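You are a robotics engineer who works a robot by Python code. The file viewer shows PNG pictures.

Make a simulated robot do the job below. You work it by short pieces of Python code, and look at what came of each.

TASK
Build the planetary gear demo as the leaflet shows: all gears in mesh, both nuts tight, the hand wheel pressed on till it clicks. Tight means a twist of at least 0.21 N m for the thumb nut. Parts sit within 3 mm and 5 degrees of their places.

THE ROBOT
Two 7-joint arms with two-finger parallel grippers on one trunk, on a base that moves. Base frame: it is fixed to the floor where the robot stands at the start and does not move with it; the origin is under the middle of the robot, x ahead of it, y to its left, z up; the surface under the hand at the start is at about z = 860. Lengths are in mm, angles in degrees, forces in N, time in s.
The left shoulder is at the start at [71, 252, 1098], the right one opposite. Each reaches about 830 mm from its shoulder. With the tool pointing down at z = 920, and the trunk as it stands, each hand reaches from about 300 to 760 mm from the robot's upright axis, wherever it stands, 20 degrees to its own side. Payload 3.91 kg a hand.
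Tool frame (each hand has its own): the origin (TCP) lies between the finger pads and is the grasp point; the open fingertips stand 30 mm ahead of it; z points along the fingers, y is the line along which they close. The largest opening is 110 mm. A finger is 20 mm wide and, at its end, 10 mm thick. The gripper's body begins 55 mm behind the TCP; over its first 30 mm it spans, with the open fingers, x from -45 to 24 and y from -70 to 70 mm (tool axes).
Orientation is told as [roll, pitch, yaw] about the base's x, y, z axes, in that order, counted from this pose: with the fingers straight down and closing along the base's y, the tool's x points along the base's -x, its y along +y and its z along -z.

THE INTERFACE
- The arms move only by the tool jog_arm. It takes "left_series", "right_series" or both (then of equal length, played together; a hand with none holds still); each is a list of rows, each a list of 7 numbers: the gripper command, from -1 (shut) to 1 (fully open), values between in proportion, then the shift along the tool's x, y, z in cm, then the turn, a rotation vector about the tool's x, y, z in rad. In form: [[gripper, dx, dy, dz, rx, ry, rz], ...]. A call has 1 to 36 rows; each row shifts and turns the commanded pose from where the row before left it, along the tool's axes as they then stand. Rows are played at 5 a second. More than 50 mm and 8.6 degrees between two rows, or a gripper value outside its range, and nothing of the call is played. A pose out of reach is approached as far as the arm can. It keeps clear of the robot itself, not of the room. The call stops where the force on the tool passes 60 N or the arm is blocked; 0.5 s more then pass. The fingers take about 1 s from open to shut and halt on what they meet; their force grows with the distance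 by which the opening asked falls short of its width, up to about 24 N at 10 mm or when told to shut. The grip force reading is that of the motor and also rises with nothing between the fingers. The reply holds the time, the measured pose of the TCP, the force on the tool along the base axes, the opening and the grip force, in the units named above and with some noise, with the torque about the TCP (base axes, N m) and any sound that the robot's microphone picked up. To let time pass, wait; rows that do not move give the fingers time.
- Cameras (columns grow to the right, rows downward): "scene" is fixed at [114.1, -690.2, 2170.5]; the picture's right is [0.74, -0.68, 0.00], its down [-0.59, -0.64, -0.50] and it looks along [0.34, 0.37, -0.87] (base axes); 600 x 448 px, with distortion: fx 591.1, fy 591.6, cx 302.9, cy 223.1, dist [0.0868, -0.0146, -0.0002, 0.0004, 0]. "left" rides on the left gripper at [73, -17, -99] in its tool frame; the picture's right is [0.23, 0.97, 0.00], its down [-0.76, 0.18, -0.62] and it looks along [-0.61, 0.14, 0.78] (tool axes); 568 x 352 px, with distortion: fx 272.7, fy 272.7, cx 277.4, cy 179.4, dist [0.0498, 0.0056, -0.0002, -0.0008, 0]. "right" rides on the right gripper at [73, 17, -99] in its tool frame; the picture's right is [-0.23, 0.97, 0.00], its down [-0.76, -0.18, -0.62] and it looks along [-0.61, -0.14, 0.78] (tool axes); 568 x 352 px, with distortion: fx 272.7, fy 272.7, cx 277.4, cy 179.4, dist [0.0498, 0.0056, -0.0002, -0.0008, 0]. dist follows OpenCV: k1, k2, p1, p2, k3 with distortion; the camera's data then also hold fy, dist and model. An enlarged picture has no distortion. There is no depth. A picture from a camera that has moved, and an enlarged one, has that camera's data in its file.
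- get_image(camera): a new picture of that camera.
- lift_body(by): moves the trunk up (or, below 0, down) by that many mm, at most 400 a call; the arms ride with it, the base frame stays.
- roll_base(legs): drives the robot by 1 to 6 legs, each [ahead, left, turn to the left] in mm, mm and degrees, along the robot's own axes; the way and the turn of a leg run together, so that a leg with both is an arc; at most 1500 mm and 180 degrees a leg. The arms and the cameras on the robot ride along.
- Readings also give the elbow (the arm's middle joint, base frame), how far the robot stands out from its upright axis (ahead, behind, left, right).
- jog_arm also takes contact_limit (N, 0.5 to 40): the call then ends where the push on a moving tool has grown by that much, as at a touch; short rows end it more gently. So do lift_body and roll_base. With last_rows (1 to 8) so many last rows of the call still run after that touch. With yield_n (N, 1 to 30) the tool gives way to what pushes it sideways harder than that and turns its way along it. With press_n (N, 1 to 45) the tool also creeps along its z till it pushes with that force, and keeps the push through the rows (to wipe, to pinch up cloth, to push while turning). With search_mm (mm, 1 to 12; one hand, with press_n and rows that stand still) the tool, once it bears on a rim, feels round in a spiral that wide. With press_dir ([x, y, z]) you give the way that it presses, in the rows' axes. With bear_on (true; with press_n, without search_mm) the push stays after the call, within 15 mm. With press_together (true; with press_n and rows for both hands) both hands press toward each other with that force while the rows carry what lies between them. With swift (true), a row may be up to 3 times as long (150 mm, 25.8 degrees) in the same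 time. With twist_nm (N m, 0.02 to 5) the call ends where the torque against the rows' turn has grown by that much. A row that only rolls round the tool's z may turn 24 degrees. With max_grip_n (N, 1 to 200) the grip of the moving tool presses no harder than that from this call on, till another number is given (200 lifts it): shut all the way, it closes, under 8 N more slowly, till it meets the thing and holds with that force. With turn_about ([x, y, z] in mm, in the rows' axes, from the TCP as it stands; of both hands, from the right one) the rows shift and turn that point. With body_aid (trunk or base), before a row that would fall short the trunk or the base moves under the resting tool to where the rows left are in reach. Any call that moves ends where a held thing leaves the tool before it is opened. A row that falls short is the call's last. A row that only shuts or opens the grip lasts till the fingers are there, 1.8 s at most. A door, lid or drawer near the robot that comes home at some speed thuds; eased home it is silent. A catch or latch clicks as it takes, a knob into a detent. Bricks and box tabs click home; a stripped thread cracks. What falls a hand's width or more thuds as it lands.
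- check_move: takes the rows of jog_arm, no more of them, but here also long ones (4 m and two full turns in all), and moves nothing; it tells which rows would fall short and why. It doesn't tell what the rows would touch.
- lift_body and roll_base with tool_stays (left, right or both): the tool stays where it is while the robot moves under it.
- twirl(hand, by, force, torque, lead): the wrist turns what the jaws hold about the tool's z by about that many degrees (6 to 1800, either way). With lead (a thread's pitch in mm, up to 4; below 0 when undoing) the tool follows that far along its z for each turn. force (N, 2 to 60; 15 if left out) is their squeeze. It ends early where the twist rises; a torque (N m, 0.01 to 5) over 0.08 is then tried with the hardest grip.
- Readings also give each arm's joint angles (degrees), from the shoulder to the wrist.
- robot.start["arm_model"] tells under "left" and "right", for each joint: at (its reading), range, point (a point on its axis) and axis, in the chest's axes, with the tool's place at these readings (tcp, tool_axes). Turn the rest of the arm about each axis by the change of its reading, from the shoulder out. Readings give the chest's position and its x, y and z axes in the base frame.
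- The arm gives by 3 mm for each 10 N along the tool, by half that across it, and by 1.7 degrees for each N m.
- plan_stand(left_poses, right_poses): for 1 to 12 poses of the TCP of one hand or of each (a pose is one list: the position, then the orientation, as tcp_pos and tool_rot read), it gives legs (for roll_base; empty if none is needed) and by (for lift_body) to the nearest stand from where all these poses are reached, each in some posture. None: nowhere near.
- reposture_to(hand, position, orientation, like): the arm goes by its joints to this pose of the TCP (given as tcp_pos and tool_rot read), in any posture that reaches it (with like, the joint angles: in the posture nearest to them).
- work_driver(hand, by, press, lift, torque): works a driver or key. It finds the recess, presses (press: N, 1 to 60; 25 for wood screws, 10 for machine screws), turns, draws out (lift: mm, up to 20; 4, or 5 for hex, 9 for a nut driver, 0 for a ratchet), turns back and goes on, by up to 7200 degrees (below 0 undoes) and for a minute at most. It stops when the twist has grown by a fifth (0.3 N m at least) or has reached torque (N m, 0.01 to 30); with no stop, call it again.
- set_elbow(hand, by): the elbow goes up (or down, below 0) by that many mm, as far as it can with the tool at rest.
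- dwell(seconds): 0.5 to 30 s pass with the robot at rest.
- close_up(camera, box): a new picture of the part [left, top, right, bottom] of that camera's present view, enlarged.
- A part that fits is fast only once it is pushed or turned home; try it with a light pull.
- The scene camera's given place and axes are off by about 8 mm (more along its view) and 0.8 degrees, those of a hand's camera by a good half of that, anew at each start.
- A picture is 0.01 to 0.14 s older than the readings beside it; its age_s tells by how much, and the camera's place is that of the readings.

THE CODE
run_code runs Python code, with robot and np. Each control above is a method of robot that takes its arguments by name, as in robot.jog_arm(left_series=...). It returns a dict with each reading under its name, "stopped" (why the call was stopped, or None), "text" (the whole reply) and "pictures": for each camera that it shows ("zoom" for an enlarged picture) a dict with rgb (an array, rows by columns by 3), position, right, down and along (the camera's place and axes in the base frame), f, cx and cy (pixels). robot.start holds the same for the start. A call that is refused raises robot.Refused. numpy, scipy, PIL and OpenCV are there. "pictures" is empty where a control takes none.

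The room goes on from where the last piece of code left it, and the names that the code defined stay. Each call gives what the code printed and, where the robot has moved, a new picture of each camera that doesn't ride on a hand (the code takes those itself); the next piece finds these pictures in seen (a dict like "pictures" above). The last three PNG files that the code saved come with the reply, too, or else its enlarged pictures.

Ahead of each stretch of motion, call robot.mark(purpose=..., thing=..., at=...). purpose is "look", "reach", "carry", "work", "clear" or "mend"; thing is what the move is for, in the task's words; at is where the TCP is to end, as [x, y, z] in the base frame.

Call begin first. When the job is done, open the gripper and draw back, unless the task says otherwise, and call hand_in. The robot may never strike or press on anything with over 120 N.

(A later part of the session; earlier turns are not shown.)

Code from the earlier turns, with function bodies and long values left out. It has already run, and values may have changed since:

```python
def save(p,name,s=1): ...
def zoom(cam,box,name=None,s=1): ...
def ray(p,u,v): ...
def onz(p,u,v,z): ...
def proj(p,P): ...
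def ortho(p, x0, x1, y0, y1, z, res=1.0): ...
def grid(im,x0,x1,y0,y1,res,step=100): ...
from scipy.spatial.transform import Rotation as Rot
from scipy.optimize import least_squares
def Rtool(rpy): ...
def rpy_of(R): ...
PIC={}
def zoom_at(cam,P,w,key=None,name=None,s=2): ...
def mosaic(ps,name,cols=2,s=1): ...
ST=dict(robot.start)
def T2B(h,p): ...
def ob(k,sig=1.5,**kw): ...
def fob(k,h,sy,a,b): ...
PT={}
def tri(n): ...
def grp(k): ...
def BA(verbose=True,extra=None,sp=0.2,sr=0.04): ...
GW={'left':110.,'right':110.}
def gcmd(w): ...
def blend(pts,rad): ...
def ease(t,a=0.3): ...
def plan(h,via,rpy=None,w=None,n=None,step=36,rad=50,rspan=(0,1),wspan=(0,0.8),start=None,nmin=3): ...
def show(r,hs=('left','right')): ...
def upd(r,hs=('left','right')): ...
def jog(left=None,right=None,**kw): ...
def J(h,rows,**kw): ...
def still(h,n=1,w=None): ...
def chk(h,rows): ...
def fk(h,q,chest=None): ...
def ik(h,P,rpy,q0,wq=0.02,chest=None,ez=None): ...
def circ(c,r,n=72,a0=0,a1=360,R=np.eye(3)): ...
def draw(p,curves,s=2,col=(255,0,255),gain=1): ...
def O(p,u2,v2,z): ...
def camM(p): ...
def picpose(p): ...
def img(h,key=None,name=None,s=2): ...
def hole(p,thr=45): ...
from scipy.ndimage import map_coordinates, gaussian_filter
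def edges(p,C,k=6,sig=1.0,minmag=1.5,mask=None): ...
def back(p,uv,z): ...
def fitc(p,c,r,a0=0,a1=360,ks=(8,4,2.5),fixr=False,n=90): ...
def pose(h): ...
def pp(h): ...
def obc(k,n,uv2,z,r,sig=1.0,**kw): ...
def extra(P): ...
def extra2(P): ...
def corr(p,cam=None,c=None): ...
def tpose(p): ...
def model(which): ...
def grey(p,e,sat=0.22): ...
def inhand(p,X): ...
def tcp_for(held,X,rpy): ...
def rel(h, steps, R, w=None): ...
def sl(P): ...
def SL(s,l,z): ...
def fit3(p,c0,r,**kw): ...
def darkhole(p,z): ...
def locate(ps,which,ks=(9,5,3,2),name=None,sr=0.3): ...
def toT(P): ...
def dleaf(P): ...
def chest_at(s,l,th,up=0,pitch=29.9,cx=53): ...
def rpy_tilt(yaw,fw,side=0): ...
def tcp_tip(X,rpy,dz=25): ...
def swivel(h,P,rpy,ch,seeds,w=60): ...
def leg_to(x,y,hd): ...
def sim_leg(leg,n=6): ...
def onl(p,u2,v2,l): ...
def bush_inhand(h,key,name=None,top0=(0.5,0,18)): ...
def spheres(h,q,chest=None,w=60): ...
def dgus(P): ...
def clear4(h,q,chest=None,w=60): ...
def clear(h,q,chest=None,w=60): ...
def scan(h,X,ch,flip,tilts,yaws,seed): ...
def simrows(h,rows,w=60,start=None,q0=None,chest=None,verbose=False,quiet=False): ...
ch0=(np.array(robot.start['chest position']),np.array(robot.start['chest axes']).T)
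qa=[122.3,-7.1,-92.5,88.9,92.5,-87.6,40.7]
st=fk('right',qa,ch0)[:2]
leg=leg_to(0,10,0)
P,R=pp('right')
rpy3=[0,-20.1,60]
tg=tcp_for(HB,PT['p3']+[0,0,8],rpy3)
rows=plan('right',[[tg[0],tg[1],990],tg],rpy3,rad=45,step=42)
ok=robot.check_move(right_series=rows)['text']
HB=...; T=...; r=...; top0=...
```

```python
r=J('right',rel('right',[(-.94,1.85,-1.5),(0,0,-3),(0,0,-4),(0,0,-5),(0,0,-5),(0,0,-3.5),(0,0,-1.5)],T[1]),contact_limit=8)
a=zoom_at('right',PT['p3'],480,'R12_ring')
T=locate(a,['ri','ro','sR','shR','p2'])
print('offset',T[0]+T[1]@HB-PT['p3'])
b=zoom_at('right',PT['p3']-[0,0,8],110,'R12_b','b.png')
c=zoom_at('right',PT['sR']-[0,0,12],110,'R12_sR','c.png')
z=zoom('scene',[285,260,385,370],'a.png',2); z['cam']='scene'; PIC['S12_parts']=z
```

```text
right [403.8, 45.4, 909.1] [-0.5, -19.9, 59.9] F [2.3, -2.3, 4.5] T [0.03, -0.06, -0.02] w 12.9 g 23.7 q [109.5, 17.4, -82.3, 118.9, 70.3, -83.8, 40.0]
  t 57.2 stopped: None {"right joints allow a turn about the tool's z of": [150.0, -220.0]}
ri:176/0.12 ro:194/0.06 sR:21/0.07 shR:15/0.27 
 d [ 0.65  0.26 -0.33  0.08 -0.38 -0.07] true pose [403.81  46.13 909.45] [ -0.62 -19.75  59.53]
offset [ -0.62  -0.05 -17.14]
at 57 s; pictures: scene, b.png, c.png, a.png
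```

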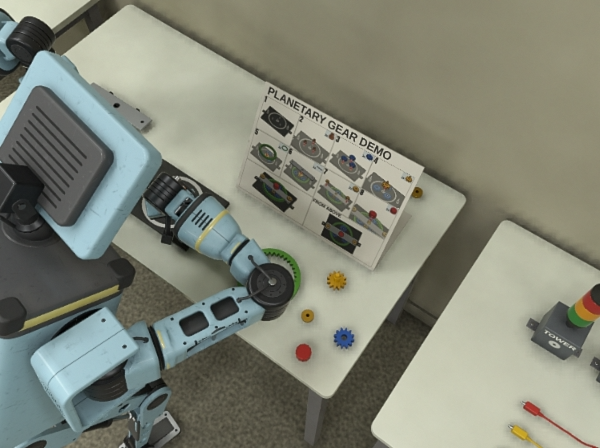

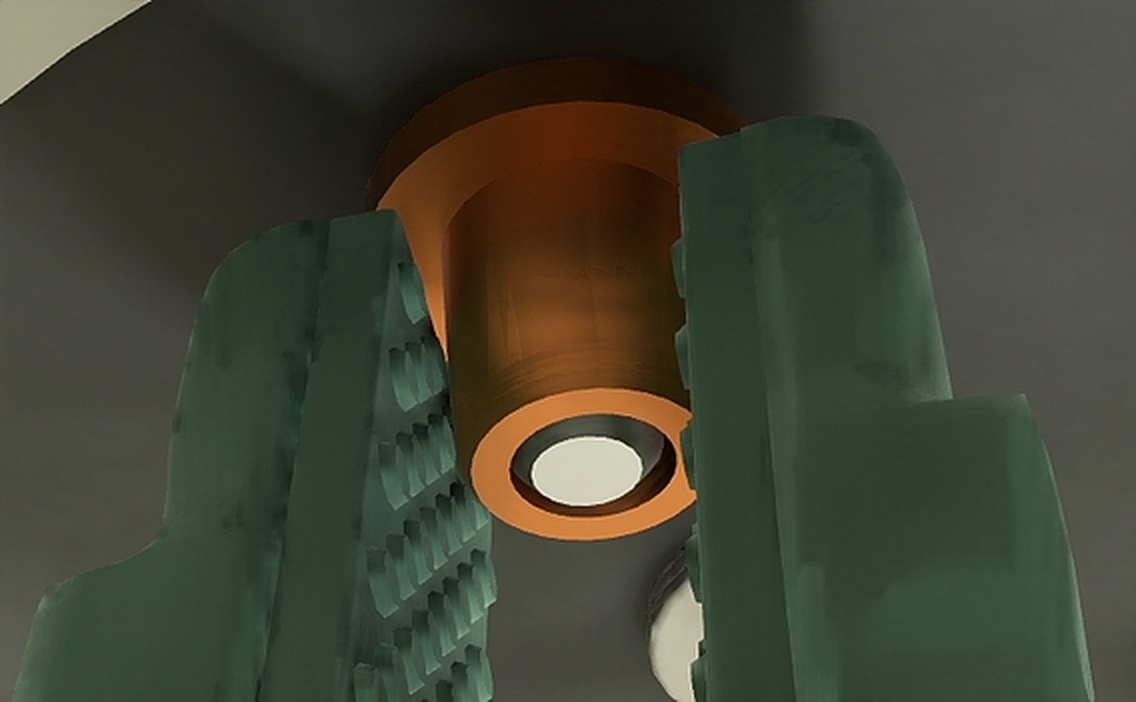

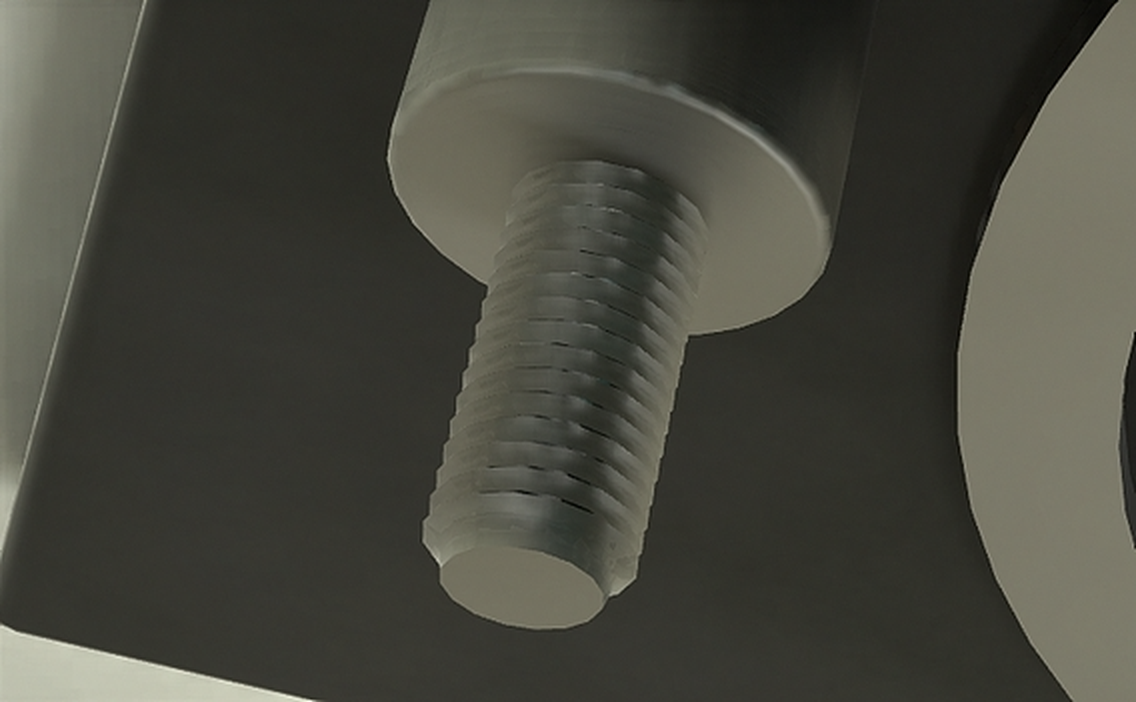

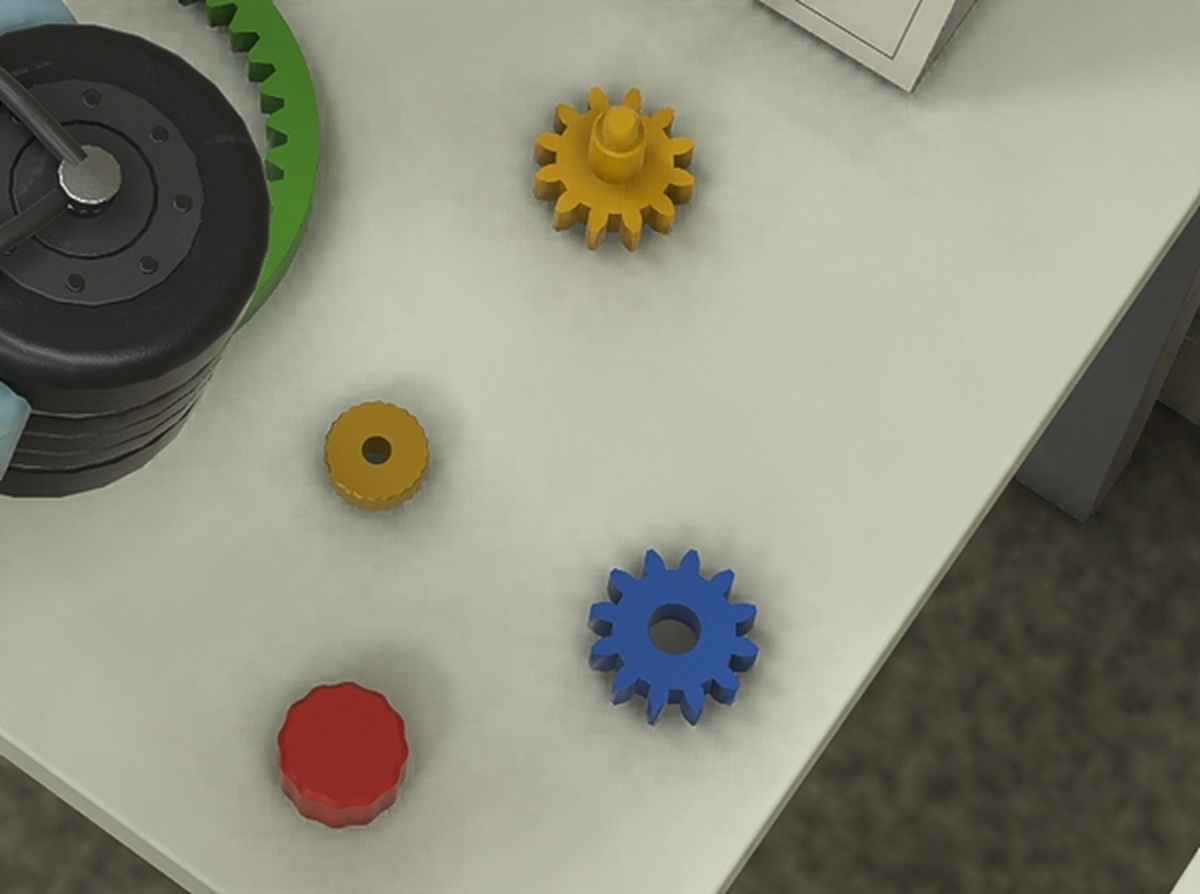

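```python
GP=dict(ra=24.4,rf=16.7,hw=2.6)
def tooth_half(r,N=12,m=3.5,hw=2.6):
    rp=N*m/2; rb=rp*np.cos(np.radians(20)); inv=lambda a:np.tan(a)-a
    return hw/rp+inv(np.radians(20))-inv(np.arccos(np.clip(rb/r,0,1)))
def gear_segs(c,ph,gp=None,n=6):
    gp=gp or GP; segs=[]
    for k in range(12):
        a=np.radians(ph+30*k); r=np.linspace(gp['rf']+1.2,gp['ra']-0.6,n)
        for s in (-1,1):
            t=a+s*tooth_half(r,hw=gp['hw']); segs.append(np.array(c)+np.stack([r*np.cos(t),r*np.sin(t),0*r],1))
    return segs
def fitgear(p,c,ph,ks=(5,3,2),free=True,mask=None):
    c=np.array(c,float); hw=GP['hw']
    for k in ks:
        e=np.concatenate([edges(p,s,k,minmag=1.2) for s in gear_segs(c,ph)])
        if mask is not None: e=e[mask[e[:,1].round().astype(int),e[:,0].round().astype(int)]]
        X=back(p,e,c[2])[:,:2]; sc_=np.linalg.norm(c-p['position'])/p['f']
        def f(x):
            d=X-(x[:2] if free else c[:2]); r=np.linalg.norm(d,axis=1); a=(np.degrees(np.arctan2(d[:,1],d[:,0]))-x[2]+15)%30-15
            return r*(abs(np.radians(a))-tooth_half(r,hw=x[3]))
        s=least_squares(f,[c[0],c[1],ph,hw],loss='cauchy',f_scale=sc_*k/5)
        if free: c[:2]=s.x[:2]
        ph,hw=s.x[2:]
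    return c,round(ph,2),round(hw,2),round(np.median(abs(s.fun)),3),len(X)
ims=[]
for k,uv,z,hr in (('R0_parts',(362,355),874,7.2),('R8_pl',(460,321),874,7.2),('R8_pl',(691,510),874,7.2),('S0_parts',(674,629),874,7.2)):
    p=PIC[k]; c=fitc(p,O(p,*uv,z),hr,ks=(3,2)); g=fitgear(p,c[0],11.2,ks=(3,2,2)); print(k,c,g)
    ims.append(draw(p,gear_segs(g[0],g[1])+[circ(c[0],24.4),circ(c[0],16.7),circ(c[0]-[0,0,14],24.4)]))
p=PIC['R1_sun']; g=fitgear(p,[579.5,-340.5,874],11.2,ks=(8,5,3,2)); print('sun',g); save(draw(p,gear_segs(g[0],g[1])+[circ(g[0],24.4),circ(g[0],16.7),circ(g[0],8),circ(g[0]-[0,0,14],24.4)]),'b.png')
mosaic(ims[:2],'a.png',1); print(np.degrees(np.arctan2(*(PT['p1']-PT['pc'])[1::-1])),np.degrees(np.arctan2(*(PT['sL']-PT['sR'])[1::-1])))
```

```text
R0_parts (array([ 491.88, -451.42,  874.  ]), np.float64(7.1788354907022995), np.float64(0.031013098619003365), 90) (array([ 492.51, -451.93,  874.  ]), np.float64(11.72), np.float64(3.03), np.float64(0.418), 31)
R8_pl (array([ 880.12, -113.24,  874.  ]), np.float64(7.199363328509252), np.float64(0.0538774666125339), 90) (array([ 880.13, -113.19,  874.  ]), np.float64(9.97), np.float64(2.26), np.float64(0.185), 79)
R8_pl (array([853.19, -38.26, 874.  ]), np.float64(7.189101446283832), np.float64(0.05519221161315979), 90) (array([853.2 , -38.34, 874.  ]), np.float64(11.63), np.float64(2.23), np.float64(0.195), 81)
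S0_parts (array([ 491.3 , -450.63,  874.  ]), np.float64(7.21210641988789), np.float64(0.029573421959355972), 90) (array([ 491.7 , -451.17,  874.  ]), np.float64(13.79), np.float64(2.81), np.float64(0.226), 54)
sun (array([ 580.44, -340.38,  874.  ]), np.float64(12.55), np.float64(2.51), np.float64(0.099), 31)
11.239692317660047 101.14934367848097
at 57 s; pictures: b.png, a.png
```

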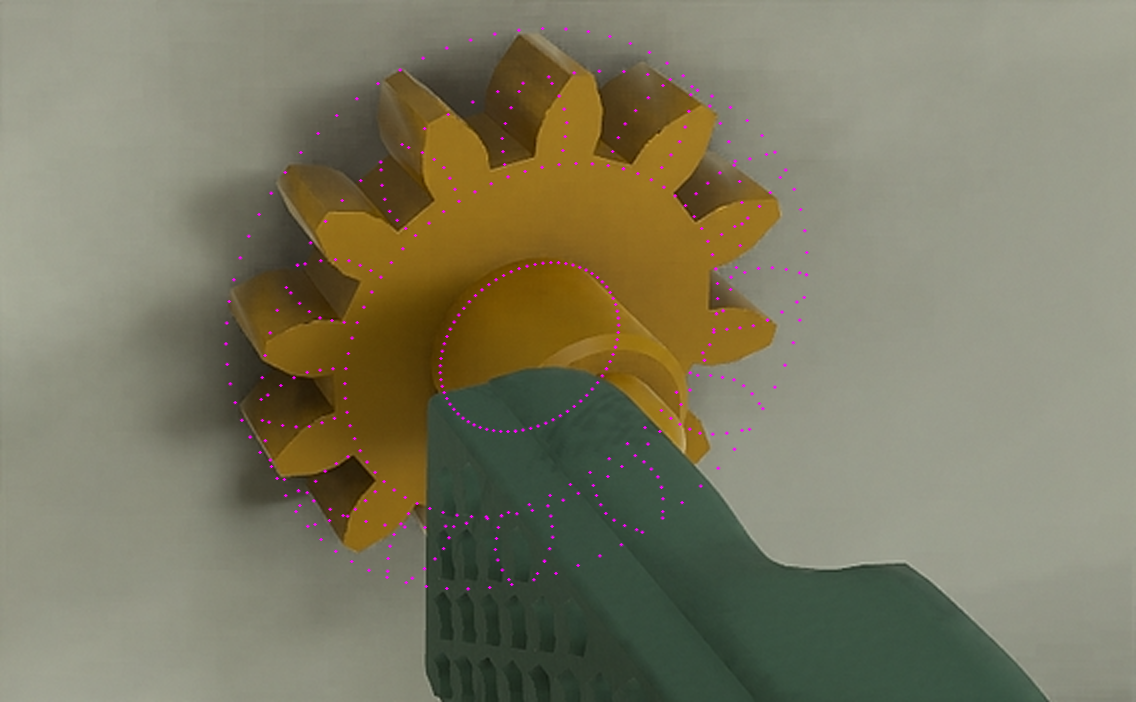

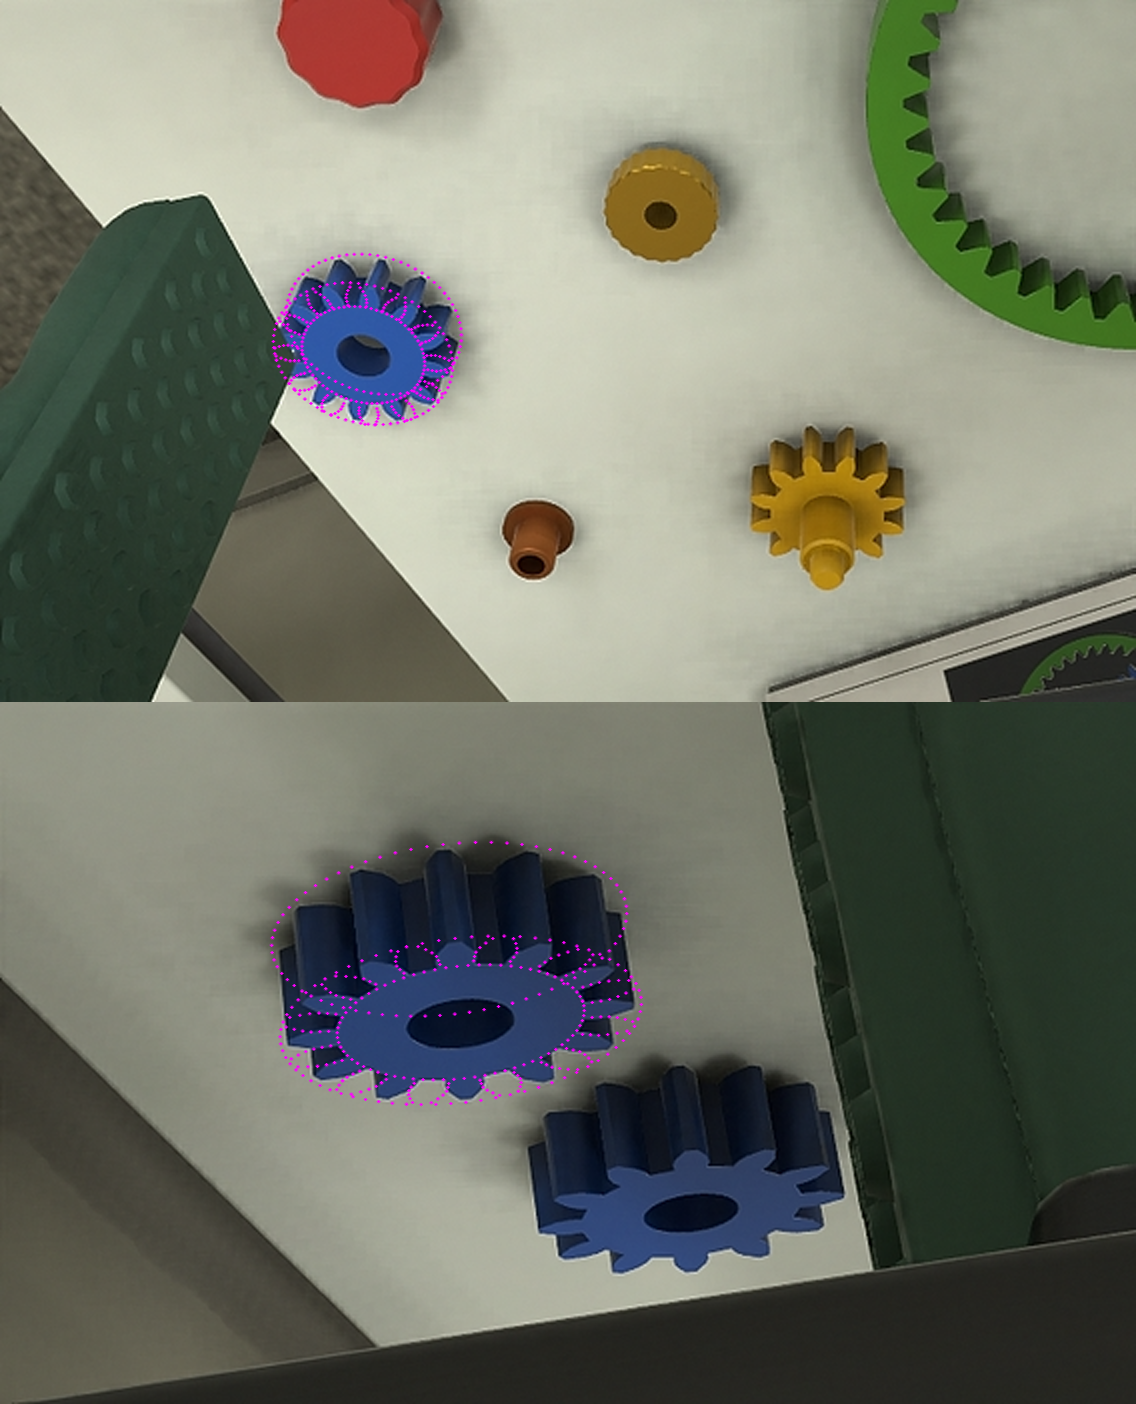

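```python
GP.update(ra=23.7,hw=2.4)
for k,uv,z,hr in (('R0_parts',(362,355),874,7.2),('R8_pl',(460,321),874,7.2),('R8_pl',(691,510),874,7.2)):
    p=PIC[k]; c=fitc(p,O(p,*uv,z),hr,ks=(3,2)); g=fitgear(p,c[0],26.2,ks=(3,2,2)); print(k,g)
p=PIC['R1_sun']; g=fitgear(p,[579.5,-341.3,874],26.2,ks=(8,5,3,2)); print('sun',g)
robot.mark(purpose="clear",thing="third bush",at=[404,46,960])
GW['right']=28
X=np.array([492.3,-451.8,874])
rows=still('right',2)+plan('right',[T[0]+[0,0,80],[X[0],X[1],985],[X[0],X[1],925]],[0,0,11.2],w=66,start=T,rspan=(.15,.95),wspan=(.2,.7),step=44)
ok=robot.check_move(right_series=rows)['text']; print(len(rows),ok)
if 'every row' in ok:
    r=J('right',rows[:2])
    robot.mark(purpose="reach",thing="first planet gear",at=[492.3,-451.8,893])
    r=J('right',rows[2:]); P,R=pp('right')
    a=zoom_at('right',X-[0,0,4],160,'R13_pl')
    c=fitc(a,X,7.2,ks=(14,8,4,2)); g=fitgear(a,c[0],26.2); print(c,g,fit3(a,c[0],7.18))
    save(draw(a,gear_segs(g[0],g[1])+[circ(c[0],23.7),circ(c[0],7.2),circ(c[0]-[0,0,14],23.7)]),'a.png')
    zoom_at('right',PT['n1'],110,'R13_n1'); zoom_at('right',PT['sunT']-[0,0,20],120,'R13_sun'); mosaic([PIC['R13_n1'],PIC['R13_sun']],'b.png',1,2)
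```

```text
R0_parts (array([ 491.74, -451.37,  874.  ]), np.float64(31.79), np.float64(2.41), np.float64(0.189), 105)
R8_pl (array([ 880.11, -113.27,  874.  ]), np.float64(24.84), np.float64(2.29), np.float64(0.252), 134)
R8_pl (array([853.17, -38.37, 874.  ]), np.float64(26.39), np.float64(2.31), np.float64(0.247), 137)
sun (array([ 579.3 , -342.55,  874.  ]), np.float64(27.7), np.float64(2.41), np.float64(0.102), 56)
22 every row is in reach
right [403.8, 45.4, 909.1] [-0.4, -19.8, 59.9] F [0.4, 0.2, -0.5] T [0.01, 0.01, -0.03] w 27.8 g 0.1 q [109.5, 17.5, -82.2, 118.9, 70.6, -83.8, 39.9]
  t 58.4 stopped: None {'left_mean force': [-0.16, 0.26, -0.02], 'right_mean force': [0.16, 0.03, 0.21], "right joints allow a turn about the tool's z of": [150.0, -220.0]}
right [497.3, -451.8, 919.4] [0.4, 0.4, 12.1] F [0.3, -0.5, 0.2] T [-0.01, -0.01, 0.0] w 65.7 g 0.1 q [107.4, 70.9, -72.4, 95.4, 87.0, -96.5, 11.4]
  t 62.7 stopped: None {"right joints allow a turn about the tool's z of": [160.0, -180.0]}
right campose [ 497.21 -451.1   918.58] [ 0.49  0.4  12.01]
(array([ 491.65, -453.19,  874.  ]), np.float64(7.224327983385046), np.float64(0.025383514484705216), 90) (array([ 492.01, -453.46,  874.  ]), np.float64(26.19), np.float64(2.4), np.float64(0.107), 27) (array([ 491.22, -453.17,  874.92]), np.float64(0.026870165256841716), 90)
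at 63 s; pictures: scene, a.png, b.png
```

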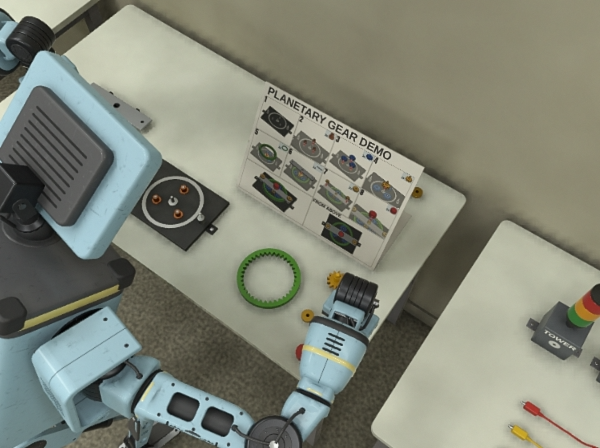

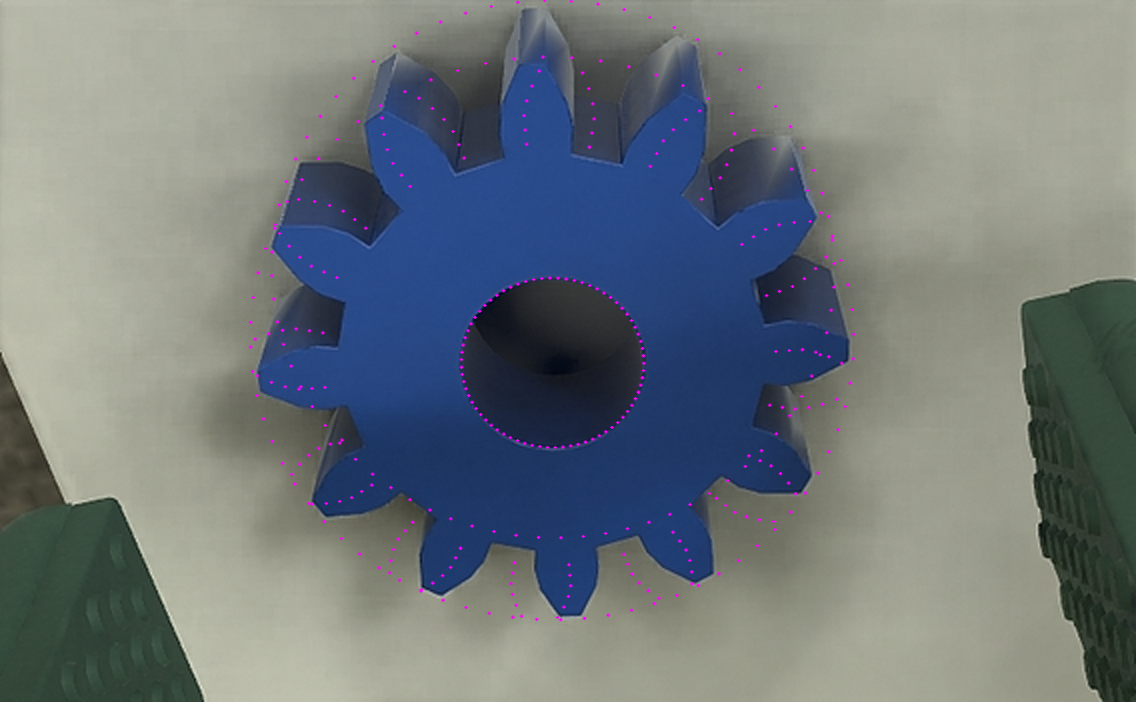

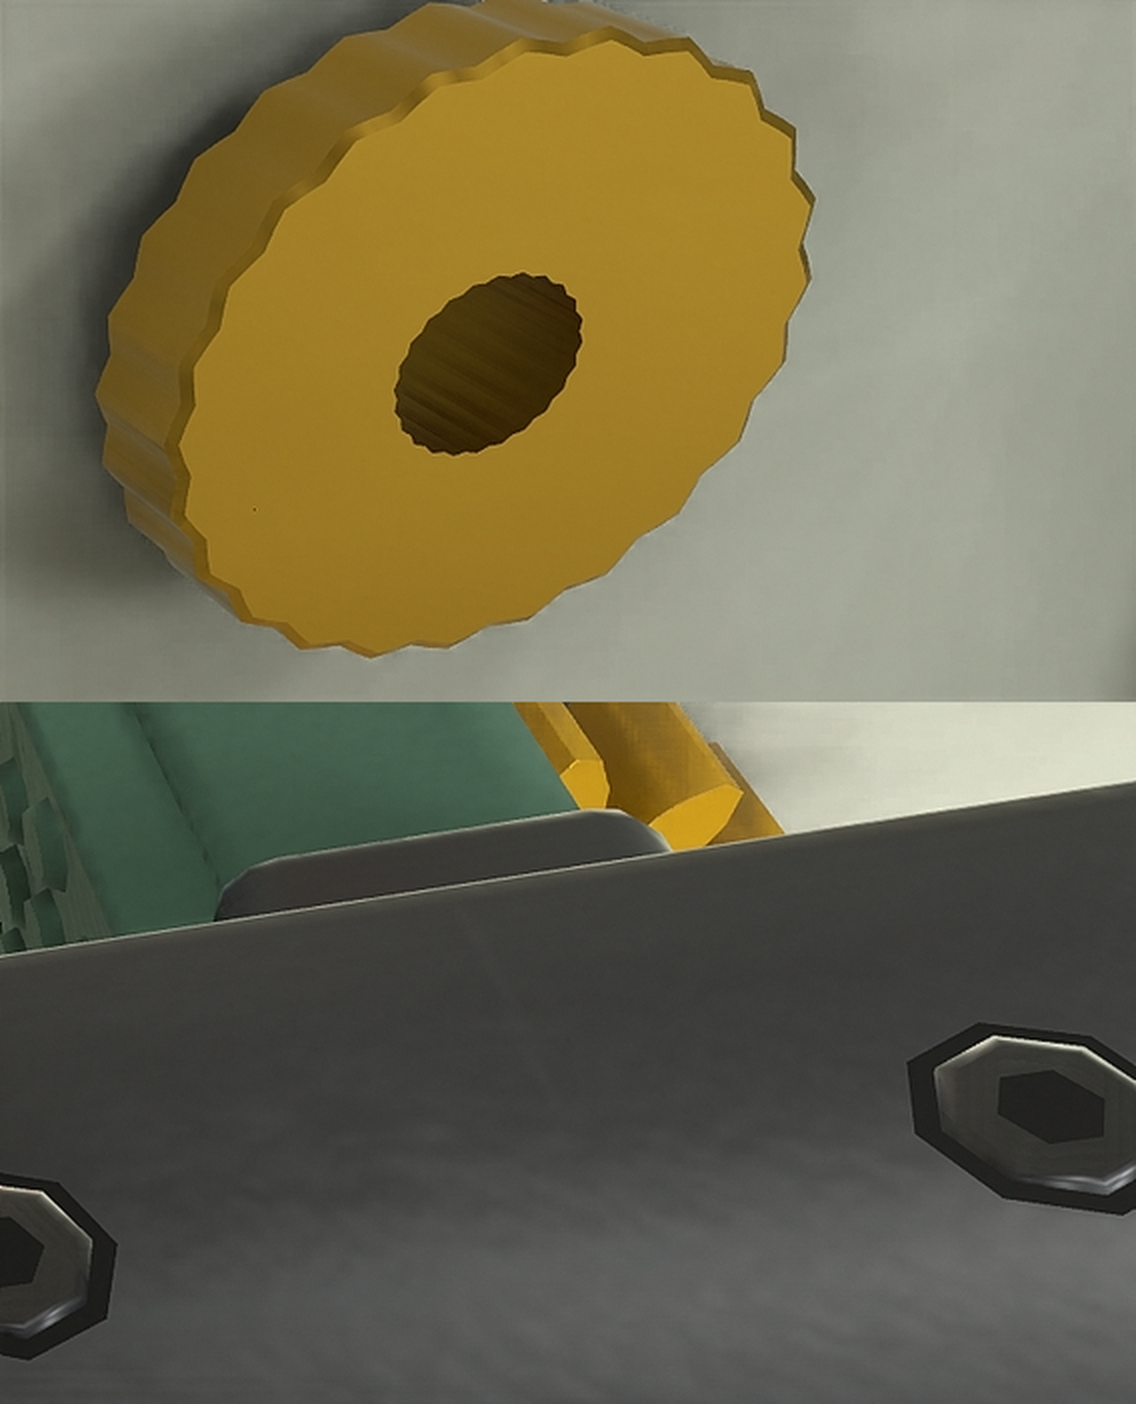

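```python
def phase0(p,c,verbose=False):
    q=corr(p); g=gaussian_filter(p['rgb'].astype(np.float32),(1,1,0)); H,W=g.shape[:2]
    def samp(X):
        uv=proj(q,X); ok=(uv[:,0]>0)&(uv[:,0]<W-1)&(uv[:,1]>0)&(uv[:,1]<H-1)
        return np.stack([map_coordinates(g[...,i],[uv[:,1],uv[:,0]],order=1,mode='nearest') for i in range(3)],1),ok
    ref,ok0=samp(circ(c,15,720)); med=np.median(ref[ok0],0); tot=0
    ok0&=np.linalg.norm(ref/ref.sum(1)[:,None]-med/med.sum(),axis=1)<0.06
    for r_ in (18,19,20,21):
        v,ok=samp(circ(c,r_,720)); d=np.minimum(np.linalg.norm(v-ref,axis=1)/np.linalg.norm(med),0.15); m=ok&ok0
        tot=tot+(-(d-d[m].mean())*m*np.exp(12j*np.radians(np.arange(720)/2))).sum()
    return np.degrees(np.angle(tot))/12%30
def gear(p,c,**kw): ph=phase0(p,c); return fitgear(p,c,ph,**kw)+(round(ph,1),)
a=PIC['R13_pl']; c=fitc(a,[491.65,-453.2,874],7.2,ks=(4,2)); g=gear(a,c[0]); print(g)
save(draw(a,gear_segs(g[0],g[1])+[circ(c[0],23.7),circ(c[0],7.2),circ(c[0]-[0,0,13],23.7)]),'a.png')
for X_ in ([880.1,-113.2,874],[853.2,-38.3,874]): print(gear(PIC['R8_pl'],X_,ks=(2,2)))
print(gear(PIC['R0_parts'],[491.9,-451.4,874],ks=(2,2)))
print('sun',gear(PIC['R1_sun'],[579.5,-341.5,874]))
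# tracked commanded pose
CMD={}
def meas(h):
    P1,R1=picpose(img(h)); P2,R2=np.array(ST[h+'_tcp_pos']),Rtool(ST[h+'_tool_rot'])
    return (P1+P2)/2,Rot.from_matrix([R1,R2]).mean().as_matrix()
def sync(h,gain=1.0):
    P,R=meas(h)
    if h in CMD and gain<1:
        P0,R0_=CMD[h]; P=P0+max(gain,0.5)*(P-P0); R=Rot.from_rotvec(gain*Rot.from_matrix(R@R0_.T).as_rotvec()).as_matrix()@R0_
    CMD[h]=(P,R)
sync('left'); sync('right')
def J(h,rows,**kw):
    r=jog(**{h:rows},**kw)
    if r['stopped'] is None and not({'press_n','yield_n','turn_about'}&set(kw)):
        P,R=CMD[h]
        for rw in rows: P=P+R@np.array(rw[1:4])*10; R=R@Rot.from_rotvec(rw[4:7]).as_matrix()
        CMD[h]=(P,R); sync(h,0.3)
    else: sync(h)
    return r
def cur(h): return pose(h)[0],CMD[h][1]
```

```text
(array([ 491.61, -453.27,  874.  ]), np.float64(2.06), np.float64(2.33), np.float64(0.107), 62, np.float64(1.9))
(array([ 880.11, -113.27,  874.  ]), np.float64(24.83), np.float64(2.28), np.float64(0.252), 133, np.float64(24.9))
(array([853.17, -38.37, 874.  ]), np.float64(26.39), np.float64(2.31), np.float64(0.247), 137, np.float64(26.5))
(array([ 491.78, -451.33,  874.  ]), np.float64(2.01), np.float64(2.43), np.float64(0.211), 130, np.float64(2.1))
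sun (array([ 579.88, -341.48,  874.  ]), np.float64(0.47), np.float64(2.33), np.float64(0.096), 60, np.float64(0.0))
at 63 s; pictures: a.png
```

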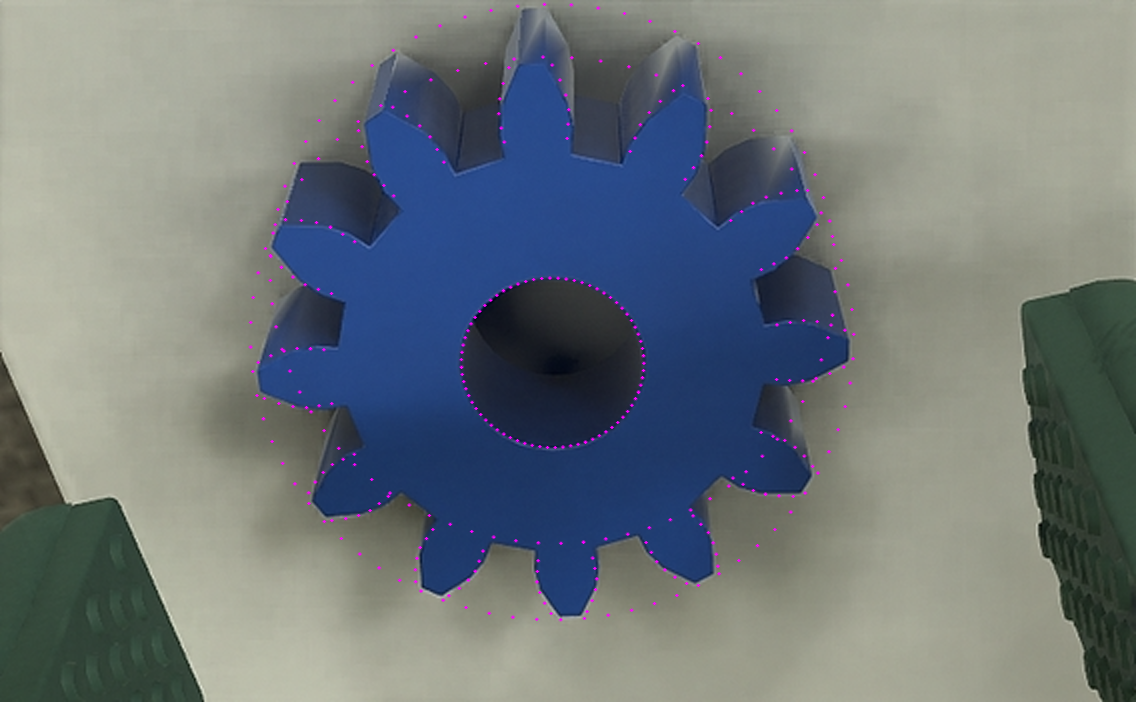

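```python
GP.update(ra=23.4,hw=2.33)
X=g[0].copy()
r=J('right',plan('right',[[X[0],X[1],910],[X[0],X[1],892.5]],[0,0,17.06],start=cur('right'),n=5)); P,R=pp('right')
def gear_inhand(h,key,top0,name=None,w=190,hr=7.18):
    P,R=pose(h); p=zoom_at(h,P+R@top0-[0,0,3],w,key); best=None
    for dx in (0,-1.5,1.5):
        try: o=fit3(p,P+R@(np.array(top0)+[dx,0,0]),hr,ks=(10,6,3,2))
        except Exception: continue
        if o[2]>60 and (best is None or o[1]<best[1]): best=o
        if best and best[1]<0.04: break
    g=gear(p,best[0]); top=inhand(p,best[0]); print('hole',best,'in hand',top,'teeth',g)
    if name: save(draw(p,gear_segs(g[0],g[1])+[circ(best[0],hr),circ(best[0]-[0,0,14],hr),circ(best[0]-[0,0,14],23.4)]),name)
    return top,R.T@np.array([np.cos(np.radians(g[1])),np.sin(np.radians(g[1])),0]),R.T@[0,0,-1.]
top,tooth,dn=gear_inhand('right','R14_pl',R.T@(X-P))
if np.linalg.norm(top[:2])<3:
    r=J('right',still('right',1,0))
    top,tooth,dn=gear_inhand('right','R15_pl',top*[1,0,1],'a.png')
```

```text
right [491.7, -453.2, 893.6] [-0.2, -0.4, 16.9] F [0.8, 0.9, 0.4] T [-0.01, -0.02, -0.01] w 65.7 g 0.0 q [104.3, 72.3, -73.1, 97.2, 85.4, -92.2, 6.9]
  t 64.2 stopped: None {"right joints allow a turn about the tool's z of": [160.0, -180.0]}
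right campose [ 492.57 -451.93  893.87] [ 0.01 -0.42 16.78]
hole (array([ 491.63, -452.7 ,  874.55]), np.float64(0.05046232099932979), 90) in hand [ 1.26 -0.47 19.31] teeth (array([ 491.25, -452.68,  874.55]), np.float64(1.61), np.float64(2.36), np.float64(0.089), 67, np.float64(1.8))
right [491.8, -453.0, 893.2] [-0.1, -0.4, 16.9] F [-0.6, -0.2, -1.1] T [0.03, -0.02, 0.0] w 45.2 g 23.8 q [104.3, 72.2, -73.1, 97.1, 85.4, -92.3, 7.0]
  t 65.2 stopped: None {'left_mean force': [-0.06, -0.59, -0.28], 'right_mean force': [0.27, 0.06, -0.11], "right joints allow a turn about the tool's z of": [160.0, -180.0]}
hole (array([ 491.58, -452.02,  874.34]), np.float64(0.04325968785301848), 90) in hand [ 1.24  0.06 19.18] teeth (array([ 491.61, -451.8 ,  874.34]), np.float64(1.55), np.float64(2.28), np.float64(0.127), 72, np.float64(2.0))
at 65 s; pictures: scene, a.png
```

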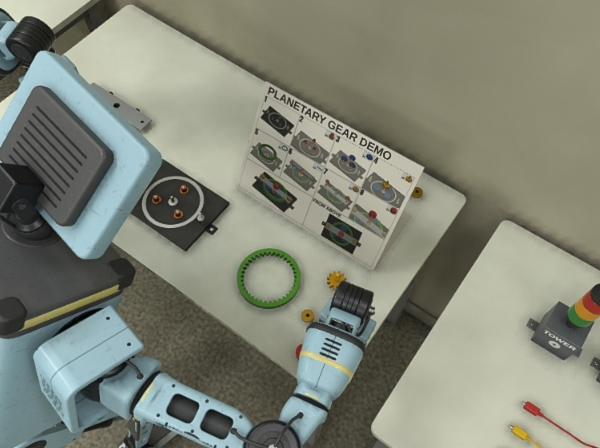

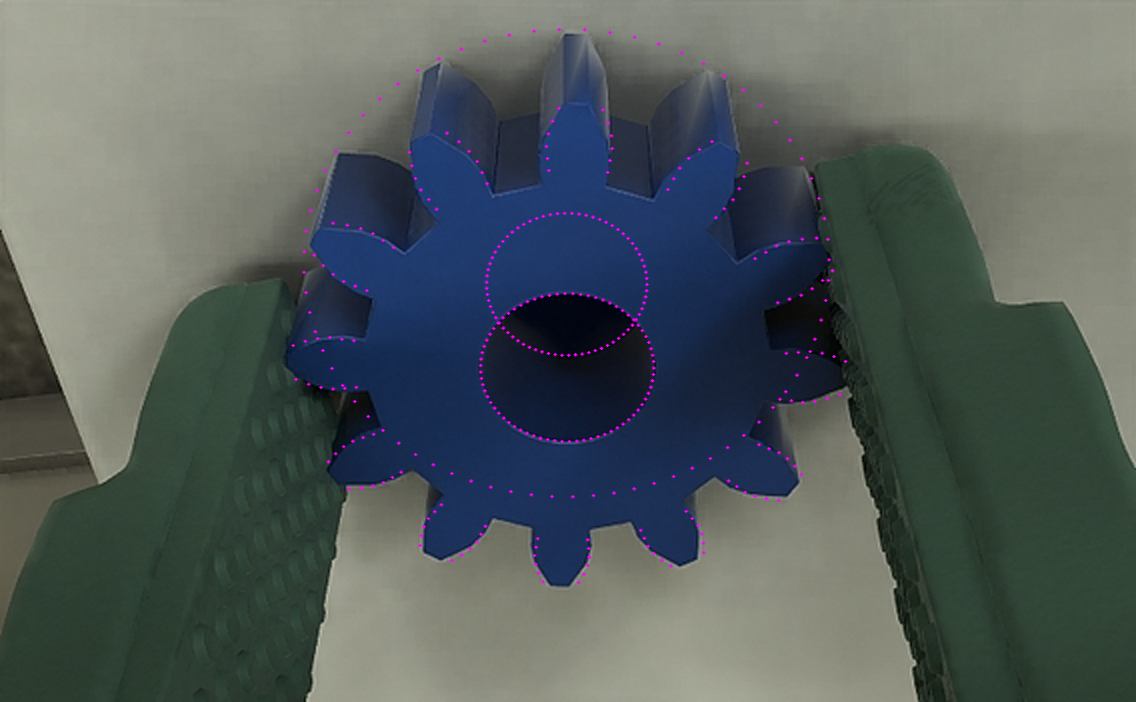

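```python
HG=top+14*dn; rpy=[0,-0.4,56.4]; tg=tcp_for(HG,PT['p3']+[0,0,8],rpy); P,R=cur('right')
robot.mark(purpose="carry",thing="first planet gear",at=[float(tg[0]),float(tg[1]),908])
r=J('right',plan('right',[[P[0],P[1],975],[tg[0],tg[1],982],tg],rpy,start=(P,R),rad=45,step=42)); pp('right'); print(tg)
a=zoom_at('right',PT['p3'],520,'R16_ring')
T=locate(a,['ri','ro','sR','p2'],name='a.png')
top,tooth,dn_=gear_inhand('right','R16_pl',top,'b.png')
t=T[1]@tooth; print('offset',T[0]+T[1]@HG-PT['p3'],T[0]+T[1]@(top+14*dn)-PT['p3'],'phase',np.degrees(np.arctan2(t[1],t[0]))%30)
```

```text
right [412.9, 55.2, 929.1] [0.1, -0.3, 56.2] F [0.1, 0.0, -1.2] T [-0.04, 0.0, 0.01] w 45.2 g 23.9 q [116.7, 6.8, -83.6, 101.8, 88.1, -96.2, 38.3]
  t 69.9 stopped: None {"right joints allow a turn about the tool's z of": [130.0, -210.0]}
right campose [412.86  56.08 929.02] [ 0.26 -0.36 56.06]
[411.18  56.34 929.59]
ri:186/0.09 ro:170/0.08 sR:16/0.11 
 d [ 1.1   0.56 -0.36  0.13 -0.28 -0.03] true pose [412.5   56.44 929.48] [ 0.06 -0.18 55.91]
hole (array([411.82,  55.  , 910.63]), np.float64(0.030075332995782134), 90) in hand [ 1.6   0.17 18.38] teeth (array([411.55,  55.07, 910.63]), np.float64(11.17), np.float64(2.26), np.float64(0.103), 63, np.float64(11.1))
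offset [1.22 0.02 7.9 ] [ 0.92 -0.21  8.7 ] phase 11.019550772546422
at 70 s; pictures: scene, a.png, b.png
```

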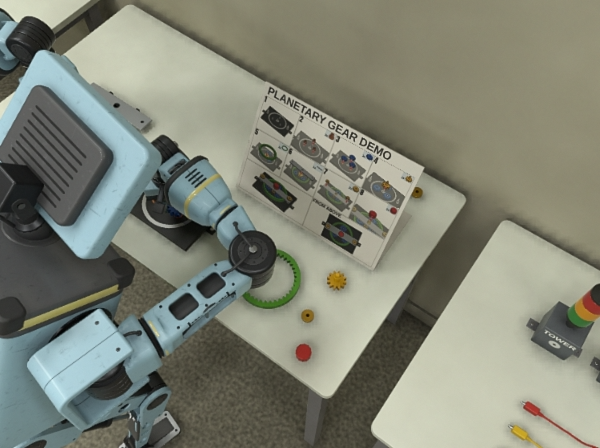

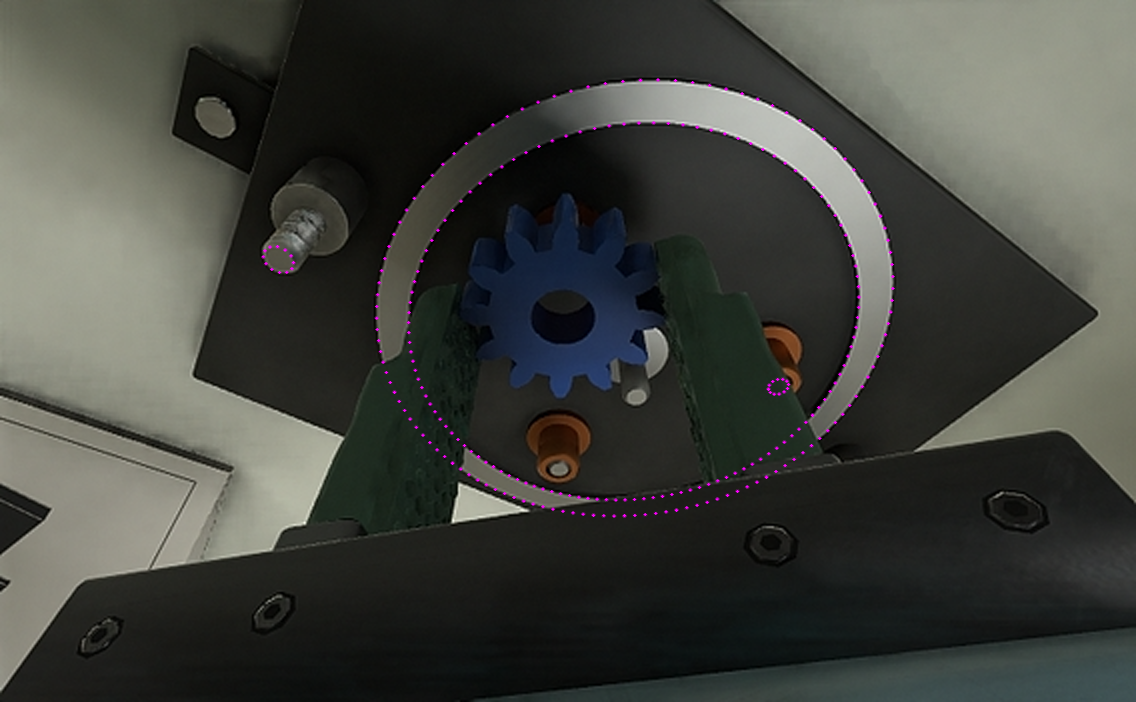

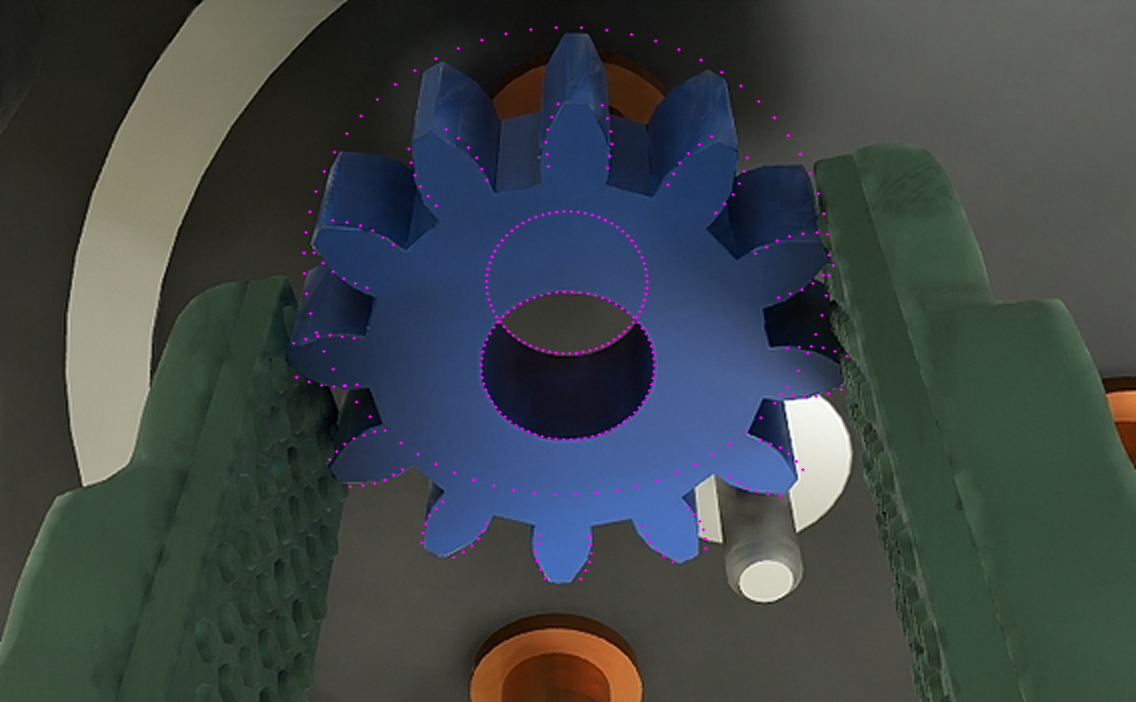

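```python
r=J('right',rel('right',[(-.8,-.1,-3,0.2),(0,0,-4),(0,0,-3.5),(0,0,-4),(0,0,-4),(0,0,-3),(0,0,-1.6)],T[1]),contact_limit=8)
a=zoom_at('right',PT['p3'],540,'R17_ring')
T=locate(a,['ri','ro','sR','pc','p1'])
print('offset',T[0]+T[1]@HG-PT['p3'])
b=zoom_at('right',PT['p3']-[0,0,3],190,'R17_b','b.png')
```

```text
right [411.6, 56.7, 923.4] [0.1, -0.3, 56.6] F [-0.4, -0.4, 1.4] T [-0.02, -0.03, -0.02] w 45.2 g 23.9 q [116.1, 6.8, -84.0, 101.9, 87.5, -95.9, 38.0]
  t 71.3 stopped: stopped in row 4 (right hand): the force on the tool changed by as much as was asked; the commanded pose now lies on the row's line, as far along as the tool got {"right joints allow a turn about the tool's z of": [130.0, -210.0], 'stopped in row 4 (right hand)': "the force on the tool changed by as much as was asked; the commanded pose now lies on the row's line, as far along as the tool got"}
ri:162/0.09 ro:155/0.07 sR:16/0.09 pc:24/0.04 
 d [-0.27  0.03  0.24  0.11 -0.28  0.  ] true pose [411.26  57.16 923.76] [ 0.07 -0.17 56.37]
offset [-0.02  0.73  2.18]
at 71 s; pictures: scene, b.png
```

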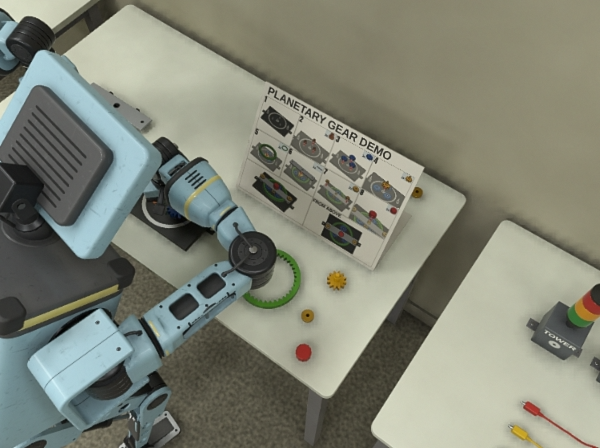

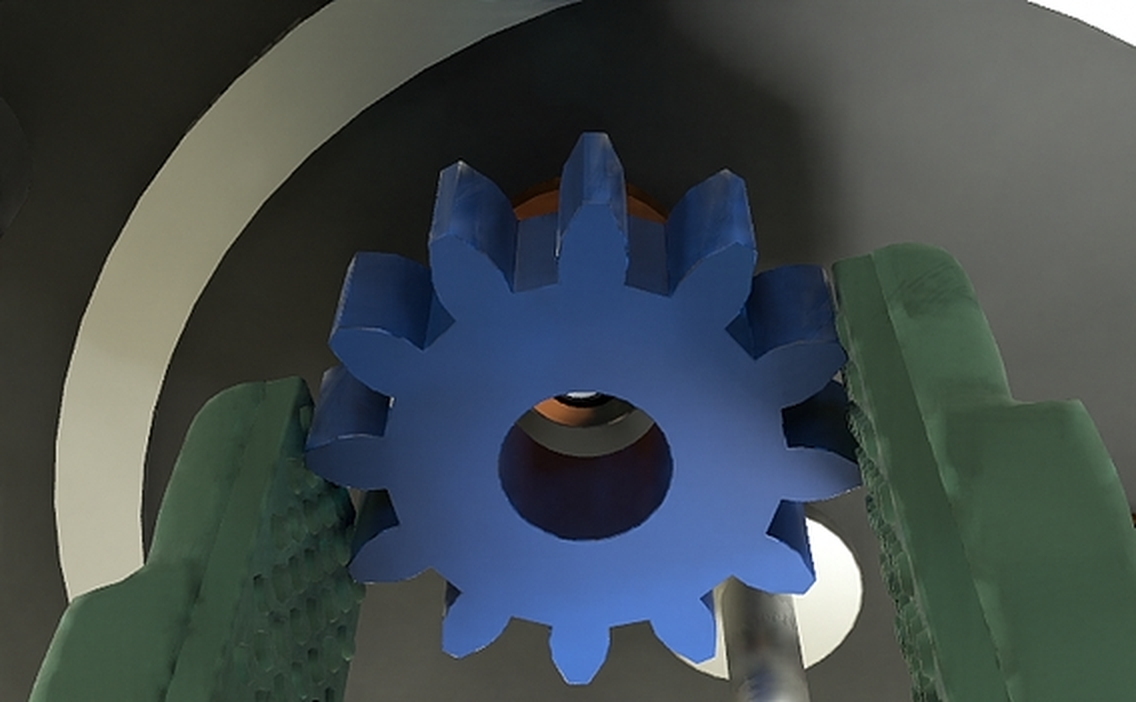

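```python
b=zoom_at('right',PT['p3']+[0,0,10],95,'R17_c'); b['d']=PIC['R17_ring']['d']
z=PT['p3'][2]
c1=fitc(b,PT['p3'],6.0,20,110,ks=(8,4,2),fixr=True); print('bush top',c1)
o=corr(b)['position']; Xb=T[0]+T[1]@HG; Xb=o+(Xb-o)*(z-o[2])/(Xb[2]-o[2])
c2=fitc(b,Xb,7.3,15,115,ks=(8,4,2),fixr=True); print('gear bottom',c2)
c3=fitc(b,Xb+[0,0,14],7.3,ks=(8,4,2)); print('gear top',c3); print(PT['p3'])
save(draw(b,[circ(PT['p3'],6),circ(PT['p3'],4.18),circ(PT['p3'],2.8),circ(c2[0],7.3),circ(c3[0],c3[1])]),'a.png')
```

```text
bush top (array([410.27,  55.96, 888.4 ]), 6.0, np.float64(0.024106756086928804), 75)
gear bottom (array([411.59,  57.43, 888.4 ]), 7.3, np.float64(0.006670353432948417), 81)
gear top (array([411.59,  57.32, 902.4 ]), np.float64(7.376779841123975), np.float64(0.029484936936818862), 89)
[410.55  55.45 888.4 ]
at 71 s; pictures: a.png
```

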